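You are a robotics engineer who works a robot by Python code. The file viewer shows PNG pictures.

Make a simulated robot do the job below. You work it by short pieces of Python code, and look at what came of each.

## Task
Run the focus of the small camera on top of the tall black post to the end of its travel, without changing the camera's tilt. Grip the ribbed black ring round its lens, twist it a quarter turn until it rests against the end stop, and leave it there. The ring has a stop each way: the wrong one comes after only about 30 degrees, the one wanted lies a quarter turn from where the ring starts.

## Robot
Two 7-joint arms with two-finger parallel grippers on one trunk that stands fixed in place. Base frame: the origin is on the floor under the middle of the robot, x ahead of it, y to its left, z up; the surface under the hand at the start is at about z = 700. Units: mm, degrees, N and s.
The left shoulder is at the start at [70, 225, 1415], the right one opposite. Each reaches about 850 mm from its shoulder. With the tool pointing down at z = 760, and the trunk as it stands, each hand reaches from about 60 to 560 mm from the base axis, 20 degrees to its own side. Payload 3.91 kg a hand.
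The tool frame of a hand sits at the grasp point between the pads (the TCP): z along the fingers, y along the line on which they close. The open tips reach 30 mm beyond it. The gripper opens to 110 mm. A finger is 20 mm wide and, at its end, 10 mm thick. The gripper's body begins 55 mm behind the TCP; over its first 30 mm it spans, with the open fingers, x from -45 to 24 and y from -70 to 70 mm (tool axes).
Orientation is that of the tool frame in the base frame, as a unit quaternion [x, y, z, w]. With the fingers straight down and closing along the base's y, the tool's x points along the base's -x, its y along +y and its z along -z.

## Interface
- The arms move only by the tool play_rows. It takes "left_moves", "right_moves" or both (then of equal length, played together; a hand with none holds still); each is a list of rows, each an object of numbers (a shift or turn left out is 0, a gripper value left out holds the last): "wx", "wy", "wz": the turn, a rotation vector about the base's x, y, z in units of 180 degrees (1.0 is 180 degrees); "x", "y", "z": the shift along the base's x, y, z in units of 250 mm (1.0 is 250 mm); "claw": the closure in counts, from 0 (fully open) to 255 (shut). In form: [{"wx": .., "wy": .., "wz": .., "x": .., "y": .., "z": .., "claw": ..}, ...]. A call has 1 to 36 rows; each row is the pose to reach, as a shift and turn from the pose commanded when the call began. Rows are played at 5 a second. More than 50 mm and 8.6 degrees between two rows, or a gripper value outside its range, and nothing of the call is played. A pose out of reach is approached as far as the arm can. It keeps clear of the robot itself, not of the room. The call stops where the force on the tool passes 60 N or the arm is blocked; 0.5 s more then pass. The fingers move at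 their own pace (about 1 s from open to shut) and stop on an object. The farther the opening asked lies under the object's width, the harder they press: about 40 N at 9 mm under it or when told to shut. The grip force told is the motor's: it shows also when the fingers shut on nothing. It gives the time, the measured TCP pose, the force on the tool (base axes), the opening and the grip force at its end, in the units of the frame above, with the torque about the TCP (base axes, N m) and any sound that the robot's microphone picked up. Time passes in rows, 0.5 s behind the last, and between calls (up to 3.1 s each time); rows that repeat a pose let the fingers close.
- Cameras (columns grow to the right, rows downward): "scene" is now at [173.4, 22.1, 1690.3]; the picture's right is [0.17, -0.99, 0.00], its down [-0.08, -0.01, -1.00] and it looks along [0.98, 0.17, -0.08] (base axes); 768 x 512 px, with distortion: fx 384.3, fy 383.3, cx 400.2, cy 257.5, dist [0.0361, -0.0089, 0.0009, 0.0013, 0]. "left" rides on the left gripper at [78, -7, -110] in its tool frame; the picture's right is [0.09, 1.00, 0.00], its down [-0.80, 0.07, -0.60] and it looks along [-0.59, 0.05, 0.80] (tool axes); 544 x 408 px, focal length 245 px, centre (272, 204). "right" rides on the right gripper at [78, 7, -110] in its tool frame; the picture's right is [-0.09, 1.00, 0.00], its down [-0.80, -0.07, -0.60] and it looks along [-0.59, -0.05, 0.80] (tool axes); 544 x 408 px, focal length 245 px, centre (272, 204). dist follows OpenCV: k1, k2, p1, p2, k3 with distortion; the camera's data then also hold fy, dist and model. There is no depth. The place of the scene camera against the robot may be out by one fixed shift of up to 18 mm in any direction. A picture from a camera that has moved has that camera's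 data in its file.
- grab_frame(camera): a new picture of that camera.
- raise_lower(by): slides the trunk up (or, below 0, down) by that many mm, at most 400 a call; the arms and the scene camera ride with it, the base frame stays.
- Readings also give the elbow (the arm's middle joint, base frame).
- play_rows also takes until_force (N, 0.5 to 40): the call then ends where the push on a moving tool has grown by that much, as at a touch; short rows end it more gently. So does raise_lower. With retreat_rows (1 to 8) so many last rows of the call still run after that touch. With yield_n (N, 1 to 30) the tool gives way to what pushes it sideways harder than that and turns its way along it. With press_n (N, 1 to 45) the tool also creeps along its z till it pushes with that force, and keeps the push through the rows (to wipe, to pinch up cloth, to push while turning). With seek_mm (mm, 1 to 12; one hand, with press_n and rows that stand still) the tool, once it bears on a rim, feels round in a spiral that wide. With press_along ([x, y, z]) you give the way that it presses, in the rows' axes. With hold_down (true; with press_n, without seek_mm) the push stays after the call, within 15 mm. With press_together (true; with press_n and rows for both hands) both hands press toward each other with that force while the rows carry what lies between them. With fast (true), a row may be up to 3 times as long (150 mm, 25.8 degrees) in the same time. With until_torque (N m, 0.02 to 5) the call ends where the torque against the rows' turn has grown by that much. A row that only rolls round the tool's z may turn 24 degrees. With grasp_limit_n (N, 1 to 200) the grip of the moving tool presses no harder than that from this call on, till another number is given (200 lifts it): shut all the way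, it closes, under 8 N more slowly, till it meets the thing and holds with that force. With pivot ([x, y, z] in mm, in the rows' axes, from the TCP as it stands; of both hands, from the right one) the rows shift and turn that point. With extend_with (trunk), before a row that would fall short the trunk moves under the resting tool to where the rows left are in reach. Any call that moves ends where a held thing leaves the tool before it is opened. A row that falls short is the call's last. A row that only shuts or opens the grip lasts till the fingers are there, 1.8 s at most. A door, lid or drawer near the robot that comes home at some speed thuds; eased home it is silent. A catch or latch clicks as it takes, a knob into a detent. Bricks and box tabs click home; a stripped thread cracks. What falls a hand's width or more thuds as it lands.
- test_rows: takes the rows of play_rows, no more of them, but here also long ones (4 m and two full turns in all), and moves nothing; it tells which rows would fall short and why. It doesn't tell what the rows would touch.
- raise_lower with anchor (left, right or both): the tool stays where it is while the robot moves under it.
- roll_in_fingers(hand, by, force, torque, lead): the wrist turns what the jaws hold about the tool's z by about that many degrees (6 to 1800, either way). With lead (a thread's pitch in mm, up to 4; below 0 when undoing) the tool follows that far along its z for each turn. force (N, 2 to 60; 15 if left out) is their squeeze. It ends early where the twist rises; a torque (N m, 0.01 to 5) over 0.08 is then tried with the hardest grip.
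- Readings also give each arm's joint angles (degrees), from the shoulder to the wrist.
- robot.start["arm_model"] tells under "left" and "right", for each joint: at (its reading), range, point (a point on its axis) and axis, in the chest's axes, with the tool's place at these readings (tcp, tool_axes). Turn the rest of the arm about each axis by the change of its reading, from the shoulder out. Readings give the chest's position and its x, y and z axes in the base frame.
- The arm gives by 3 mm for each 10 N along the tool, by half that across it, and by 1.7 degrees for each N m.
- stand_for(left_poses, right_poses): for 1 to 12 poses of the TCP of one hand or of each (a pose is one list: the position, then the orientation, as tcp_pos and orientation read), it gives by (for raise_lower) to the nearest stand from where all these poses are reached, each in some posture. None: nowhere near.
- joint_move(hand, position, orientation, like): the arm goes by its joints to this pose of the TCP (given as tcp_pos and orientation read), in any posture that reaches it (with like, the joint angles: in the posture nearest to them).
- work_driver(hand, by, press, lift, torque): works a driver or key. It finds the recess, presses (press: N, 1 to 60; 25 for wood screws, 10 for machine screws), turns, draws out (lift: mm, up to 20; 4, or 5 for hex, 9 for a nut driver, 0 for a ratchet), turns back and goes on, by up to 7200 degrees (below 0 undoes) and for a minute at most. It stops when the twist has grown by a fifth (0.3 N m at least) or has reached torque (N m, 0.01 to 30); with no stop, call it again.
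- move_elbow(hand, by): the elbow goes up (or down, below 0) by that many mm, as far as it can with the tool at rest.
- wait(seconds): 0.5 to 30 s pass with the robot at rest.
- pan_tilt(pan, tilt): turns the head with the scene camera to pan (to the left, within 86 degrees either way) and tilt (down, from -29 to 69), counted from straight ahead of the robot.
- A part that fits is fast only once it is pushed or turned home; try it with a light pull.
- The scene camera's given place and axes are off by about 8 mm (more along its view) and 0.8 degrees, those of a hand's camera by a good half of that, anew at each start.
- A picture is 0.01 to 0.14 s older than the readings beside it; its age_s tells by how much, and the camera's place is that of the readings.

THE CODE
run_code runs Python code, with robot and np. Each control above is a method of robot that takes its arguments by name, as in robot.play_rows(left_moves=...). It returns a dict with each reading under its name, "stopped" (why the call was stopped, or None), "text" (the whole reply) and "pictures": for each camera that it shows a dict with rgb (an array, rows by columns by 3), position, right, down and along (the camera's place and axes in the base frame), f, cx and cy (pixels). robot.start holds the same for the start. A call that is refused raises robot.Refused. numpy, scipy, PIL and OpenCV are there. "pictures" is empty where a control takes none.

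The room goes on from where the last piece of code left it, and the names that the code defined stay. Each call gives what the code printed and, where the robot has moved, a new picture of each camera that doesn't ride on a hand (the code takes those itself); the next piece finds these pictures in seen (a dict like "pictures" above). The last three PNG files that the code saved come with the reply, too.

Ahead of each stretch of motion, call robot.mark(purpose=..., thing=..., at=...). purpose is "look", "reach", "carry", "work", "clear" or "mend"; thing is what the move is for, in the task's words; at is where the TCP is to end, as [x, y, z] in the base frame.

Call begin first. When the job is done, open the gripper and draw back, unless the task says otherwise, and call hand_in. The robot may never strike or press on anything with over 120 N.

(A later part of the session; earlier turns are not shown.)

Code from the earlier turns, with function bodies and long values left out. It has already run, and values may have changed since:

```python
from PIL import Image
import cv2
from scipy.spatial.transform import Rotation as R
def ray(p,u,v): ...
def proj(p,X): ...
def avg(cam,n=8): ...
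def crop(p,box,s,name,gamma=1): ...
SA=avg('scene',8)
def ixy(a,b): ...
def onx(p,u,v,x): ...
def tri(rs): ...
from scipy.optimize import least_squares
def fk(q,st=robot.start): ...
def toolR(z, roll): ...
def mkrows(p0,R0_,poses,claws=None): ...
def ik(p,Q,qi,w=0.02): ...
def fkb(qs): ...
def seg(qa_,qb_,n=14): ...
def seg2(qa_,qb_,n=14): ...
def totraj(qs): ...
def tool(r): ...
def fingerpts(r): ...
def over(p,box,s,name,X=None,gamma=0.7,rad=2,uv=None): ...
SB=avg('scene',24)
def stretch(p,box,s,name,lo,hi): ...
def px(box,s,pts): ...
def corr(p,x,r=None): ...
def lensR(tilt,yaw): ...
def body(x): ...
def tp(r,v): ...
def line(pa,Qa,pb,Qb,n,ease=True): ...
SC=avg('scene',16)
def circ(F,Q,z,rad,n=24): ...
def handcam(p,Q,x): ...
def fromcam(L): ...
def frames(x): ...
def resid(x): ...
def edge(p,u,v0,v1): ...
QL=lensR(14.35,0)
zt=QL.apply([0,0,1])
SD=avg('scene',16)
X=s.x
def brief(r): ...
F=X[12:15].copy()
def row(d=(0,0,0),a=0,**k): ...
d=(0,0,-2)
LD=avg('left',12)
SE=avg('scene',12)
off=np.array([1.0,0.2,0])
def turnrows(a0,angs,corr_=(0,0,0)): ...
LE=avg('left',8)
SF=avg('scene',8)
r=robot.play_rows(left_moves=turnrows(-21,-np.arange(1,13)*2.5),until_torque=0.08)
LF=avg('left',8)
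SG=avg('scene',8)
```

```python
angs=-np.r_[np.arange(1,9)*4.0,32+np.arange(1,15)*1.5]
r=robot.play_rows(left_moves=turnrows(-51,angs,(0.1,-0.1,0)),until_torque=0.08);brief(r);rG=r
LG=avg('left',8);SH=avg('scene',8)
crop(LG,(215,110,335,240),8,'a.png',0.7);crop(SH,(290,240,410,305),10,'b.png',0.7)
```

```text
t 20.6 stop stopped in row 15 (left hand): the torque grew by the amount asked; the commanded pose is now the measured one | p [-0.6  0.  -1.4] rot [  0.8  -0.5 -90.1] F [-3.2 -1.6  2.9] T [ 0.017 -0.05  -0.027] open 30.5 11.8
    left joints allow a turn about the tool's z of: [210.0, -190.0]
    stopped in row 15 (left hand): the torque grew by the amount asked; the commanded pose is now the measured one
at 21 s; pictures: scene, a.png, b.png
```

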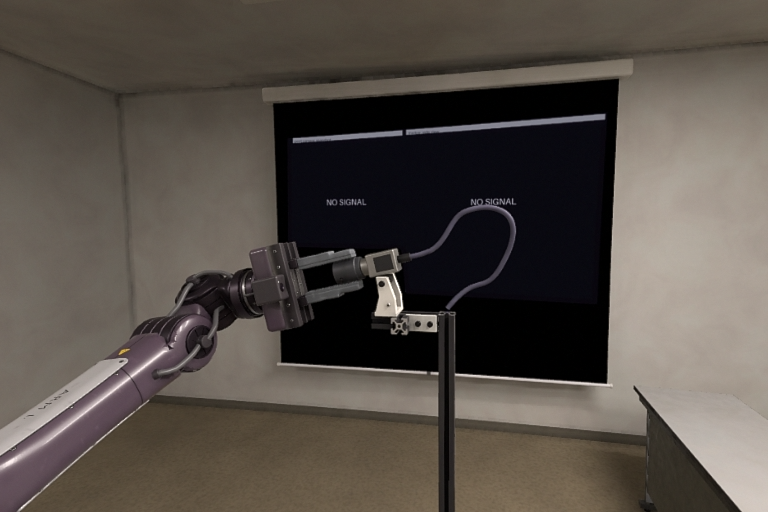

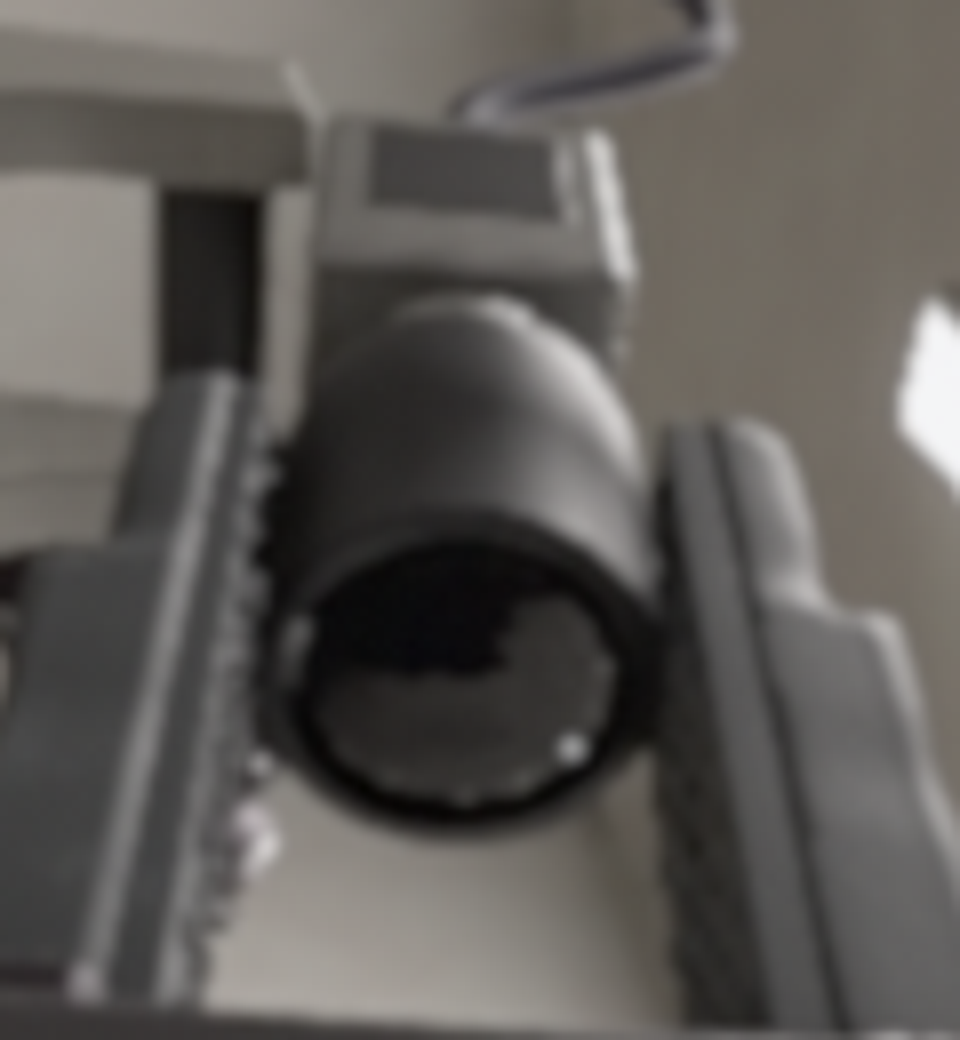

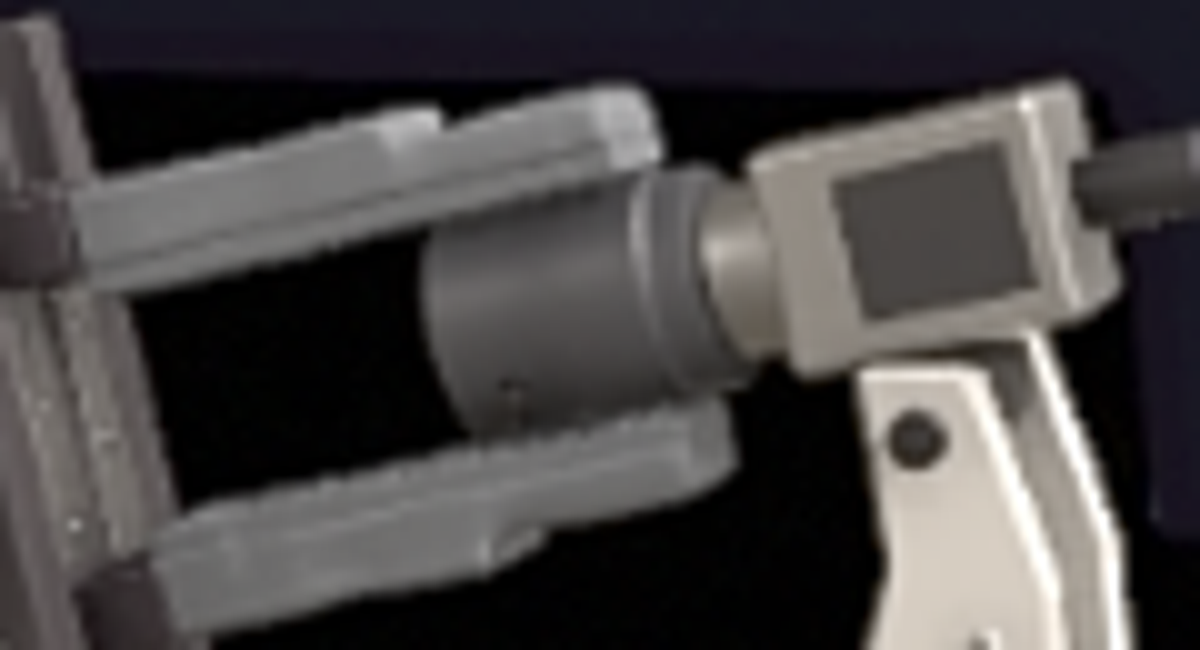

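```python
from scipy.ndimage import map_coordinates,gaussian_filter
from matplotlib.path import Path
def mask(poly):
    m=np.zeros((512,768),np.uint8);cv2.fillPoly(m,[np.round(poly).astype(np.int32)],1);v,u=np.nonzero(m);return np.stack([u,v],1).astype(float)
MB=mask(px((290,240),10,[(770,130),(1080,50),(1110,130),(1190,110),(1200,230),(1140,240),(1140,290),(860,335),(810,340)]))
MP=mask(np.array([(378,280),(398,279),(408,310),(460,310),(460,345),(390,340),(372,333),(374,300)]))
def reg(a,b,M):
    ga=gaussian_filter(np.sqrt(a['rgb'].mean(2)),0.7);gb=gaussian_filter(np.sqrt(b['rgb'].mean(2)),0.7)
    c=M.mean(0);va=map_coordinates(ga,M[:,::-1].T,order=1)
    sub=gb[200:380,320:500]
    def f(x):
        t=np.radians(x[2]);Rm=np.array([[np.cos(t),-np.sin(t)],[np.sin(t),np.cos(t)]])
        P=(M-c)@Rm.T+c+x[:2]-[320,200];return map_coordinates(sub,P[:,::-1].T,order=3)*x[3]-va
    return least_squares(f,[0.01,0.01,0.01,1],diff_step=None,x_scale=1,loss='soft_l1',f_scale=0.3).x
for n,p in dict(SA=SA,SC=SC,SD=SD,SE=SE,SF=SF,SG=SG,SH=SH).items(): print(n,reg(SB,p,MB),reg(SB,p,MP))
print(rG['text'])
```

```text
Traceback (most recent call last):
  File "code25", line 3, in <module>
    from matplotlib.path import Path
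ModuleNotFoundError: No module named 'matplotlib'
at 21 s; pictures: none, as the robot has not moved
```

```python
from scipy.ndimage import map_coordinates,gaussian_filter
def mask(poly):
    m=np.zeros((512,768),np.uint8);cv2.fillPoly(m,[np.round(poly).astype(np.int32)],1);v,u=np.nonzero(m);return np.stack([u,v],1).astype(float)
MB=mask(px((290,240),10,[(770,130),(1080,50),(1110,130),(1190,110),(1200,230),(1140,240),(1140,290),(860,335),(810,340)]))
MP=mask(np.array([(378,280),(398,279),(408,310),(460,310),(460,345),(390,340),(372,333),(374,300)]))
def reg(a,b,M):
    ga=gaussian_filter(np.sqrt(a['rgb'].mean(2)),0.7);gb=gaussian_filter(np.sqrt(b['rgb'].mean(2)),0.7)
    c=M.mean(0);va=map_coordinates(ga,M[:,::-1].T,order=1)
    sub=gb[200:380,320:500]
    def f(x):
        t=np.radians(x[2]);Rm=np.array([[np.cos(t),-np.sin(t)],[np.sin(t),np.cos(t)]])
        P=(M-c)@Rm.T+c+x[:2]-[320,200];return map_coordinates(sub,P[:,::-1].T,order=3)*x[3]-va
    return least_squares(f,[0.01,0.01,0.01,1],loss='soft_l1',f_scale=0.3).x
for n,p in dict(SA=SA,SC=SC,SD=SD,SE=SE,SF=SF,SG=SG,SH=SH).items(): print(n,reg(SB,p,MB),reg(SB,p,MP))
print(rG['text'])
```

```text
SA [ 1.069  1.284 -0.08   1.013] [0.917 1.037 0.083 1.002]
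SC [-0.027  0.016 -0.003  0.999] [-0.022  0.017 -0.014  1.   ]
SD [-0.465 -0.005  0.019  0.999] [-0.508 -0.008 -0.013  1.   ]
SE [-0.176  0.066 -0.042  0.996] [-0.235  0.041  0.029  1.001]
SF [-0.829 -0.317  0.113  0.997] [-0.834 -0.18  -0.058  0.997]
SG [-0.532 -0.107  0.14   0.999] [-0.637 -0.051  0.013  0.998]
SH [-0.614 -0.256  1.563  1.   ] [-1.129 -0.128 -0.026  0.995]
t: 20.6
left_tcp_pos: [659.8, 200.6, 1611.2]
left_orientation: [0.619, 0.002, 0.0, 0.785]
left_wrist_force: [1.6, -3.6, -2.4]
left_torque: [0.05, 0.03, 0.01]
left_opening: 30.5
left_gripper_force: 11.8
left_joint angles: [97.7, 38.6, -76.6, 44.9, 14.9, 80.4, 30.5]
left_elbow: [312.5, 397.0, 1450.0]
right_tcp_pos: [429.5, -225.0, 1411.2]
right_orientation: [0.0, 1.0, -0.001, -0.001]
right_wrist_force: [0.7, 0.0, -0.8]
right_torque: [0.0, 0.01, 0.01]
right_opening: 110.1
right_gripper_force: 0.0
right_joint angles: [-18.5, 146.2, 44.3, 105.2, -83.3, 52.7, 140.4]
right_elbow: [161.5, -380.5, 1654.3]
left joints allow a turn about the tool's z of: [210.0, -190.0]
trunk travel left (down, up): [-909.0, 31.0]
chest position: [6.9, -0.7, 1414.4]
chest axes: [[1.0, -0.0001, -0.0052], [0.0001, 1.0, 0.0001], [0.0052, -0.0001, 1.0]]
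head pan, tilt: [9.6, 4.4]
stopped in row 15 (left hand): the torque grew by the amount asked; the commanded pose is now the measured one
at 21 s; pictures: none, as the robot has not moved
```

```python
def row2(d,w,**k):
    d=QL.apply(d)/250;w=QL.apply(w)/180
    return dict(x=float(d[0]),y=float(d[1]),z=float(d[2]),wx=float(w[0]),wy=float(w[1]),wz=float(w[2]),**k)
def tilt():
    p=avg('scene',8);a,b=reg(SB,p,MB),reg(SB,p,MP);print('tilt change',round(a[2],2),a[:2],b[:3]);return p
d=np.array([-1.5,-0.2,0]);w=np.array([-0.2,0.6,-1.5])
robot.mark(purpose='mend',thing="camera's tilt, ring against its end stop",at=(tool(rG)[0]+QL.apply(d)).tolist())
r=robot.play_rows(left_moves=[row2(d*s,w*s) for s in (0.25,0.5,0.75,1)]);brief(r);rH=r
SI=tilt();crop(SI,(290,240,410,305),10,'b.png',0.7)
```

```text
t 22.0 stop None | p [ 1.4 -1.  -2.3] rot [  0.1  -0.1 -91.1] F [ 1.7 -0.7  1.6] T [0.033 0.03  0.194] open 30.5 12.2
    left joints allow a turn about the tool's z of: [210.0, -180.0]
tilt change 0.68 [ 0.025 -0.026] [-0.257 -0.     0.016]
at 22 s; pictures: scene, b.png
```

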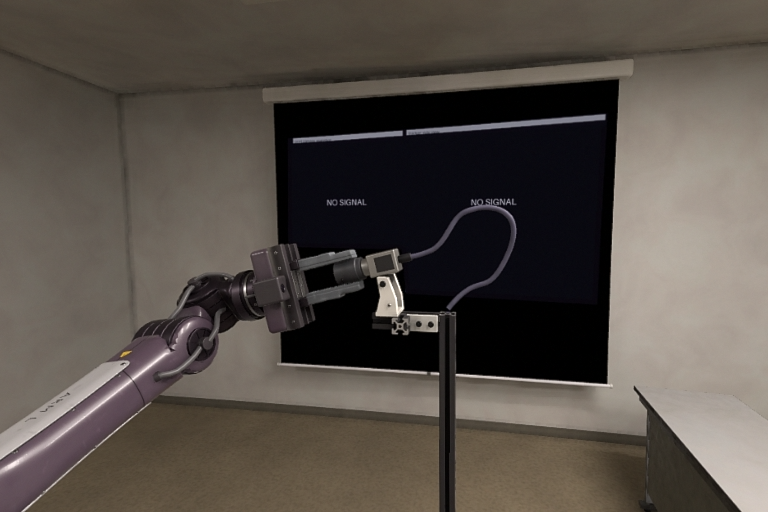

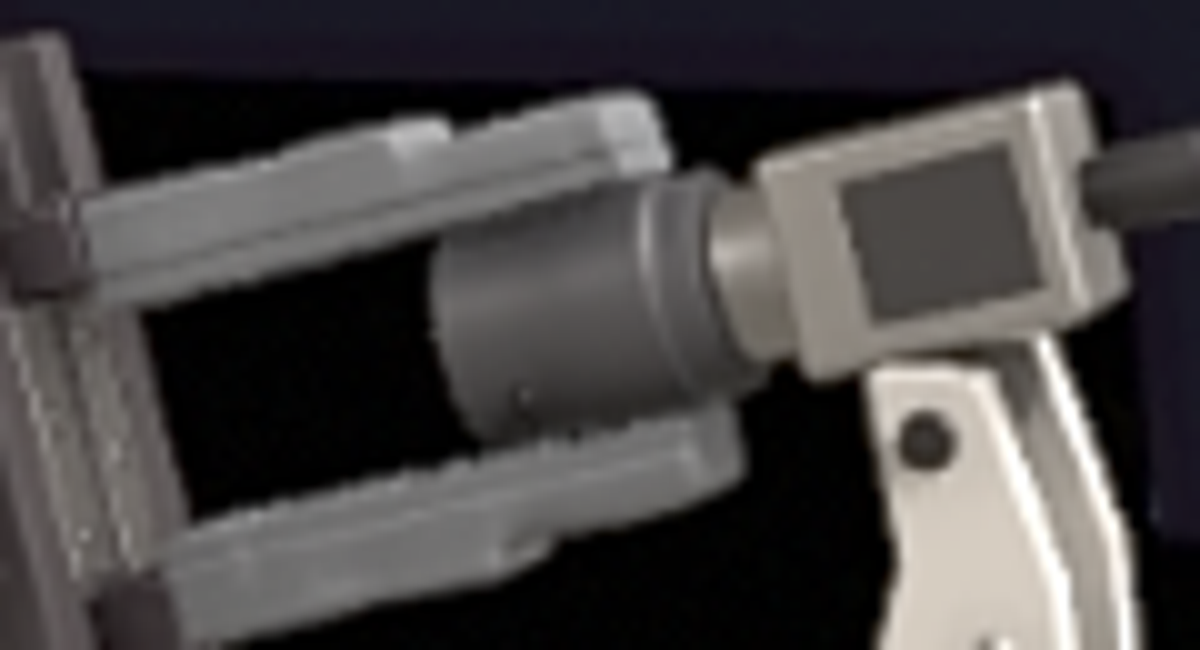

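```python
d=np.array([-0.62,0,-0.27]);w=np.array([0,0.63,0])
robot.mark(purpose='mend',thing="camera's tilt",at=(F+QL.apply([-1.5,0,-2])).tolist())
r=robot.play_rows(left_moves=[row2(d*s,w*s) for s in (0.5,1)]);brief(r);rI=r
SJ=tilt();crop(SJ,(290,240,410,305),10,'b.png',0.7)
```

```text
t 22.4 stop None | p [-1.5 -0.2 -2.3] rot [ -0.7   0.5 -91.3] F [ 2.6 -0.7  0. ] T [0.057 0.16  0.139] open 30.5 12.5
    left joints allow a turn about the tool's z of: [210.0, -190.0]
tilt change -0.4 [-0.794  0.029] [-0.675  0.017  0.018]
at 22 s; pictures: scene, b.png
```

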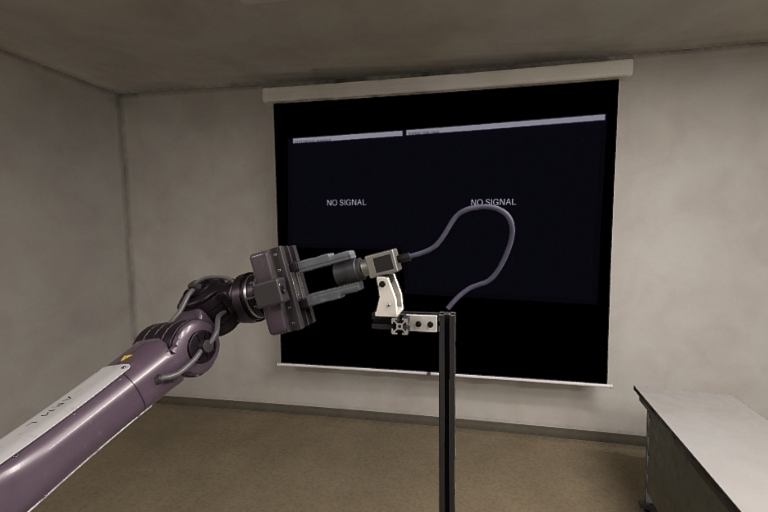

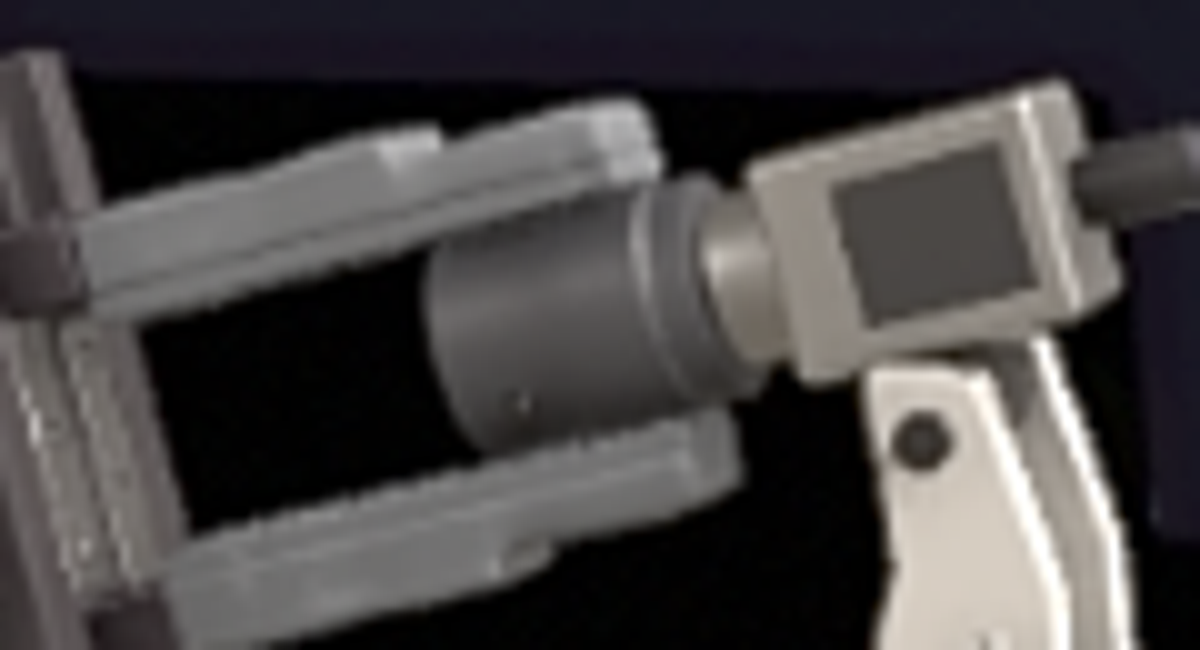

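```python
robot.mark(purpose='clear',thing='ribbed black focus ring',at=(F-122*zt).tolist())
r=robot.play_rows(left_moves=[dict(claw=115)]);brief(r)
SK=avg('scene',4);tc=reg(SB,SK,MB)[2];print('tilt',tc)
if abs(tc)<0.9 and r['left_opening']>50:
    r=robot.play_rows(left_moves=[row((0,0,-z),claw=c) for z,c in ((8,115),(25,115),(50,100),(80,60),(105,20),(120,0))]);brief(r)
SL=tilt()
a=crop(SB,(310,235,430,300),9,'t.png',0.7);b=crop(SL,(310,235,430,300),9,'t.png',0.7)
import os;os.remove('t.png')
Image.fromarray(np.vstack([np.array(a),np.array(b)])).save('a.png')
crop(avg('left',4),(0,0,544,408),2,'b.png',0.8)
```

```text
t 23.6 stop None | p [-0.3  0.2 -4.3] rot [ -0.3   0.  -91.3] F [-0.   0.5 -0.2] T [-0.041  0.04  -0.   ] open 60.6 0.2
    left joints allow a turn about the tool's z of: [210.0, -190.0]
tilt -0.5066856153873331
t 25.5 stop None | p [  -1.8   -1.3 -123.8] rot [ -0.4   0.3 -91.6] F [ 0.4 -0.2  0.5] T [-0.01   0.01  -0.002] open 109.9 0.0
    left joints allow a turn about the tool's z of: [180.0, -130.0]
tilt change -0.43 [0.165 0.03 ] [0.284 0.021 0.027]
at 26 s; pictures: scene, a.png, b.png
```

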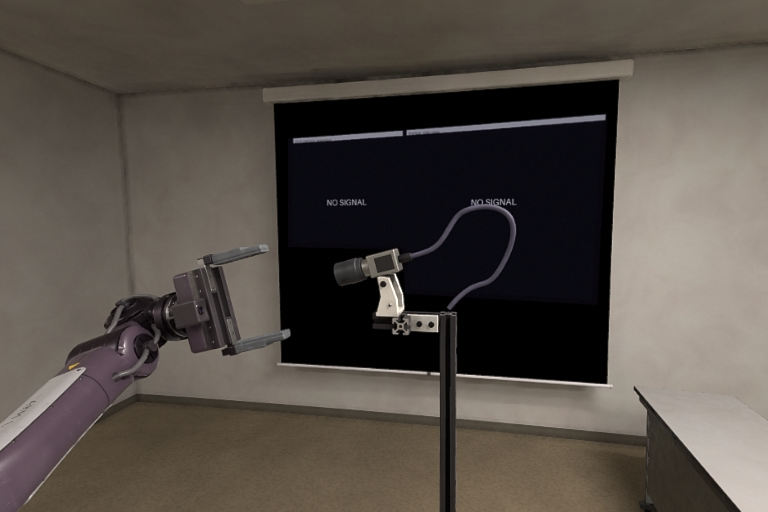

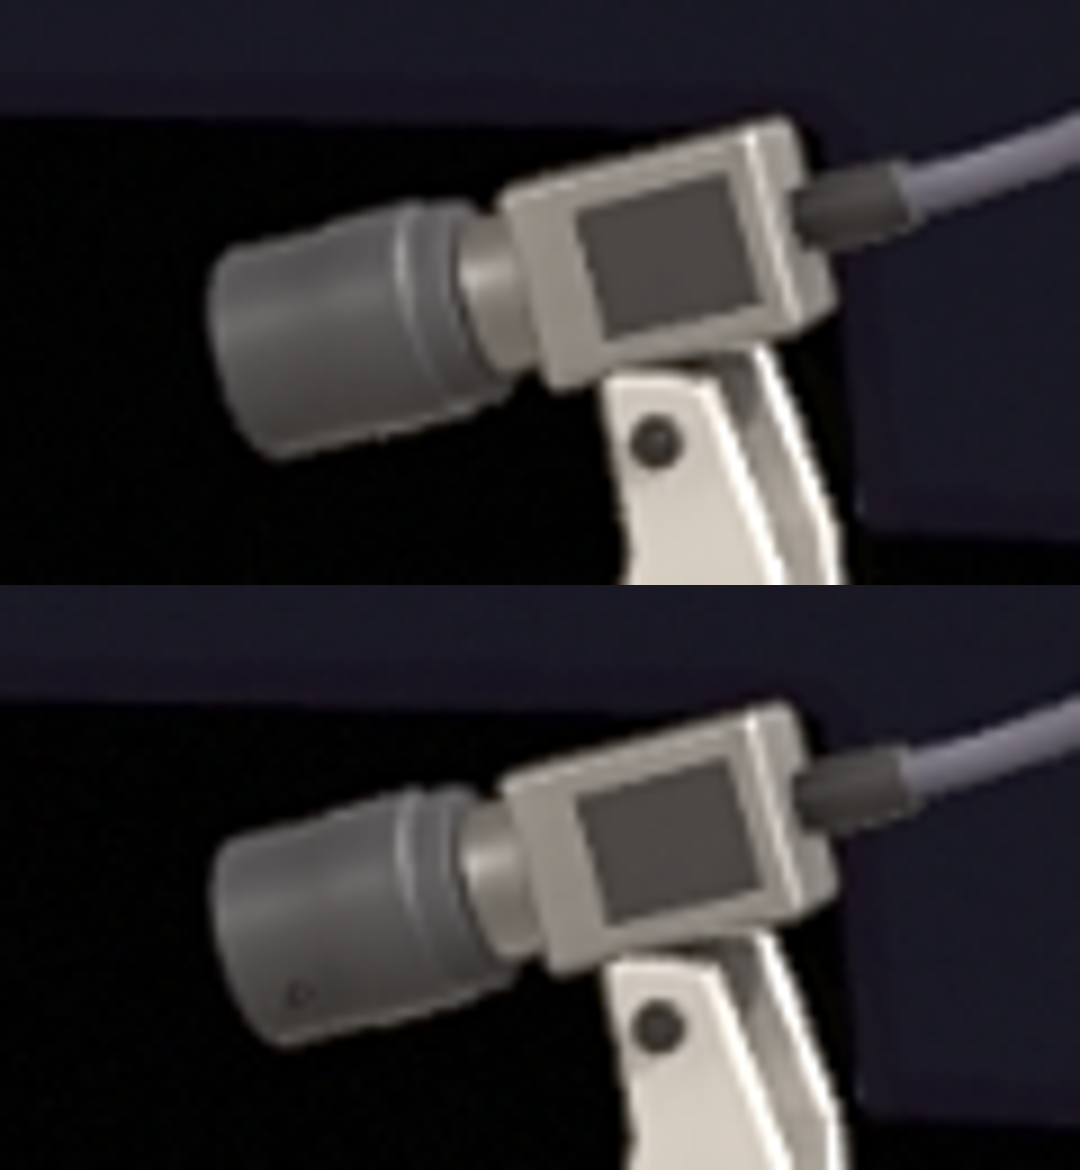

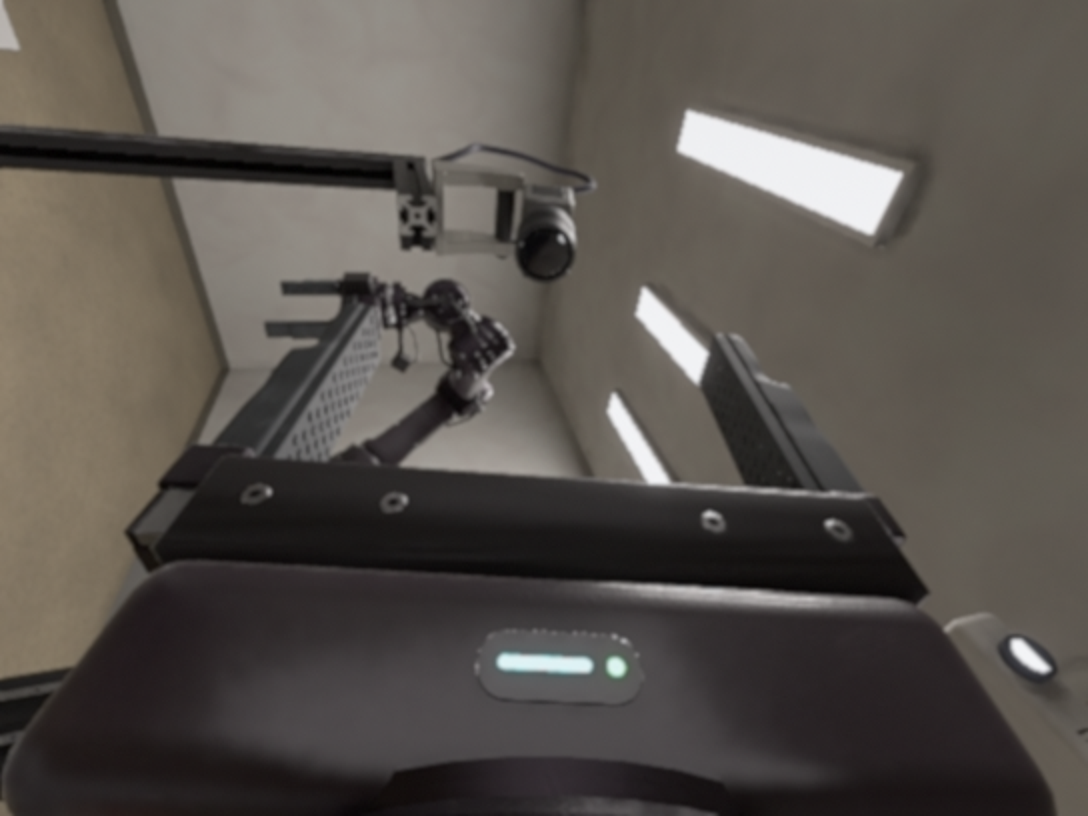

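Request:
hand_in()

```text
Handed in.
```

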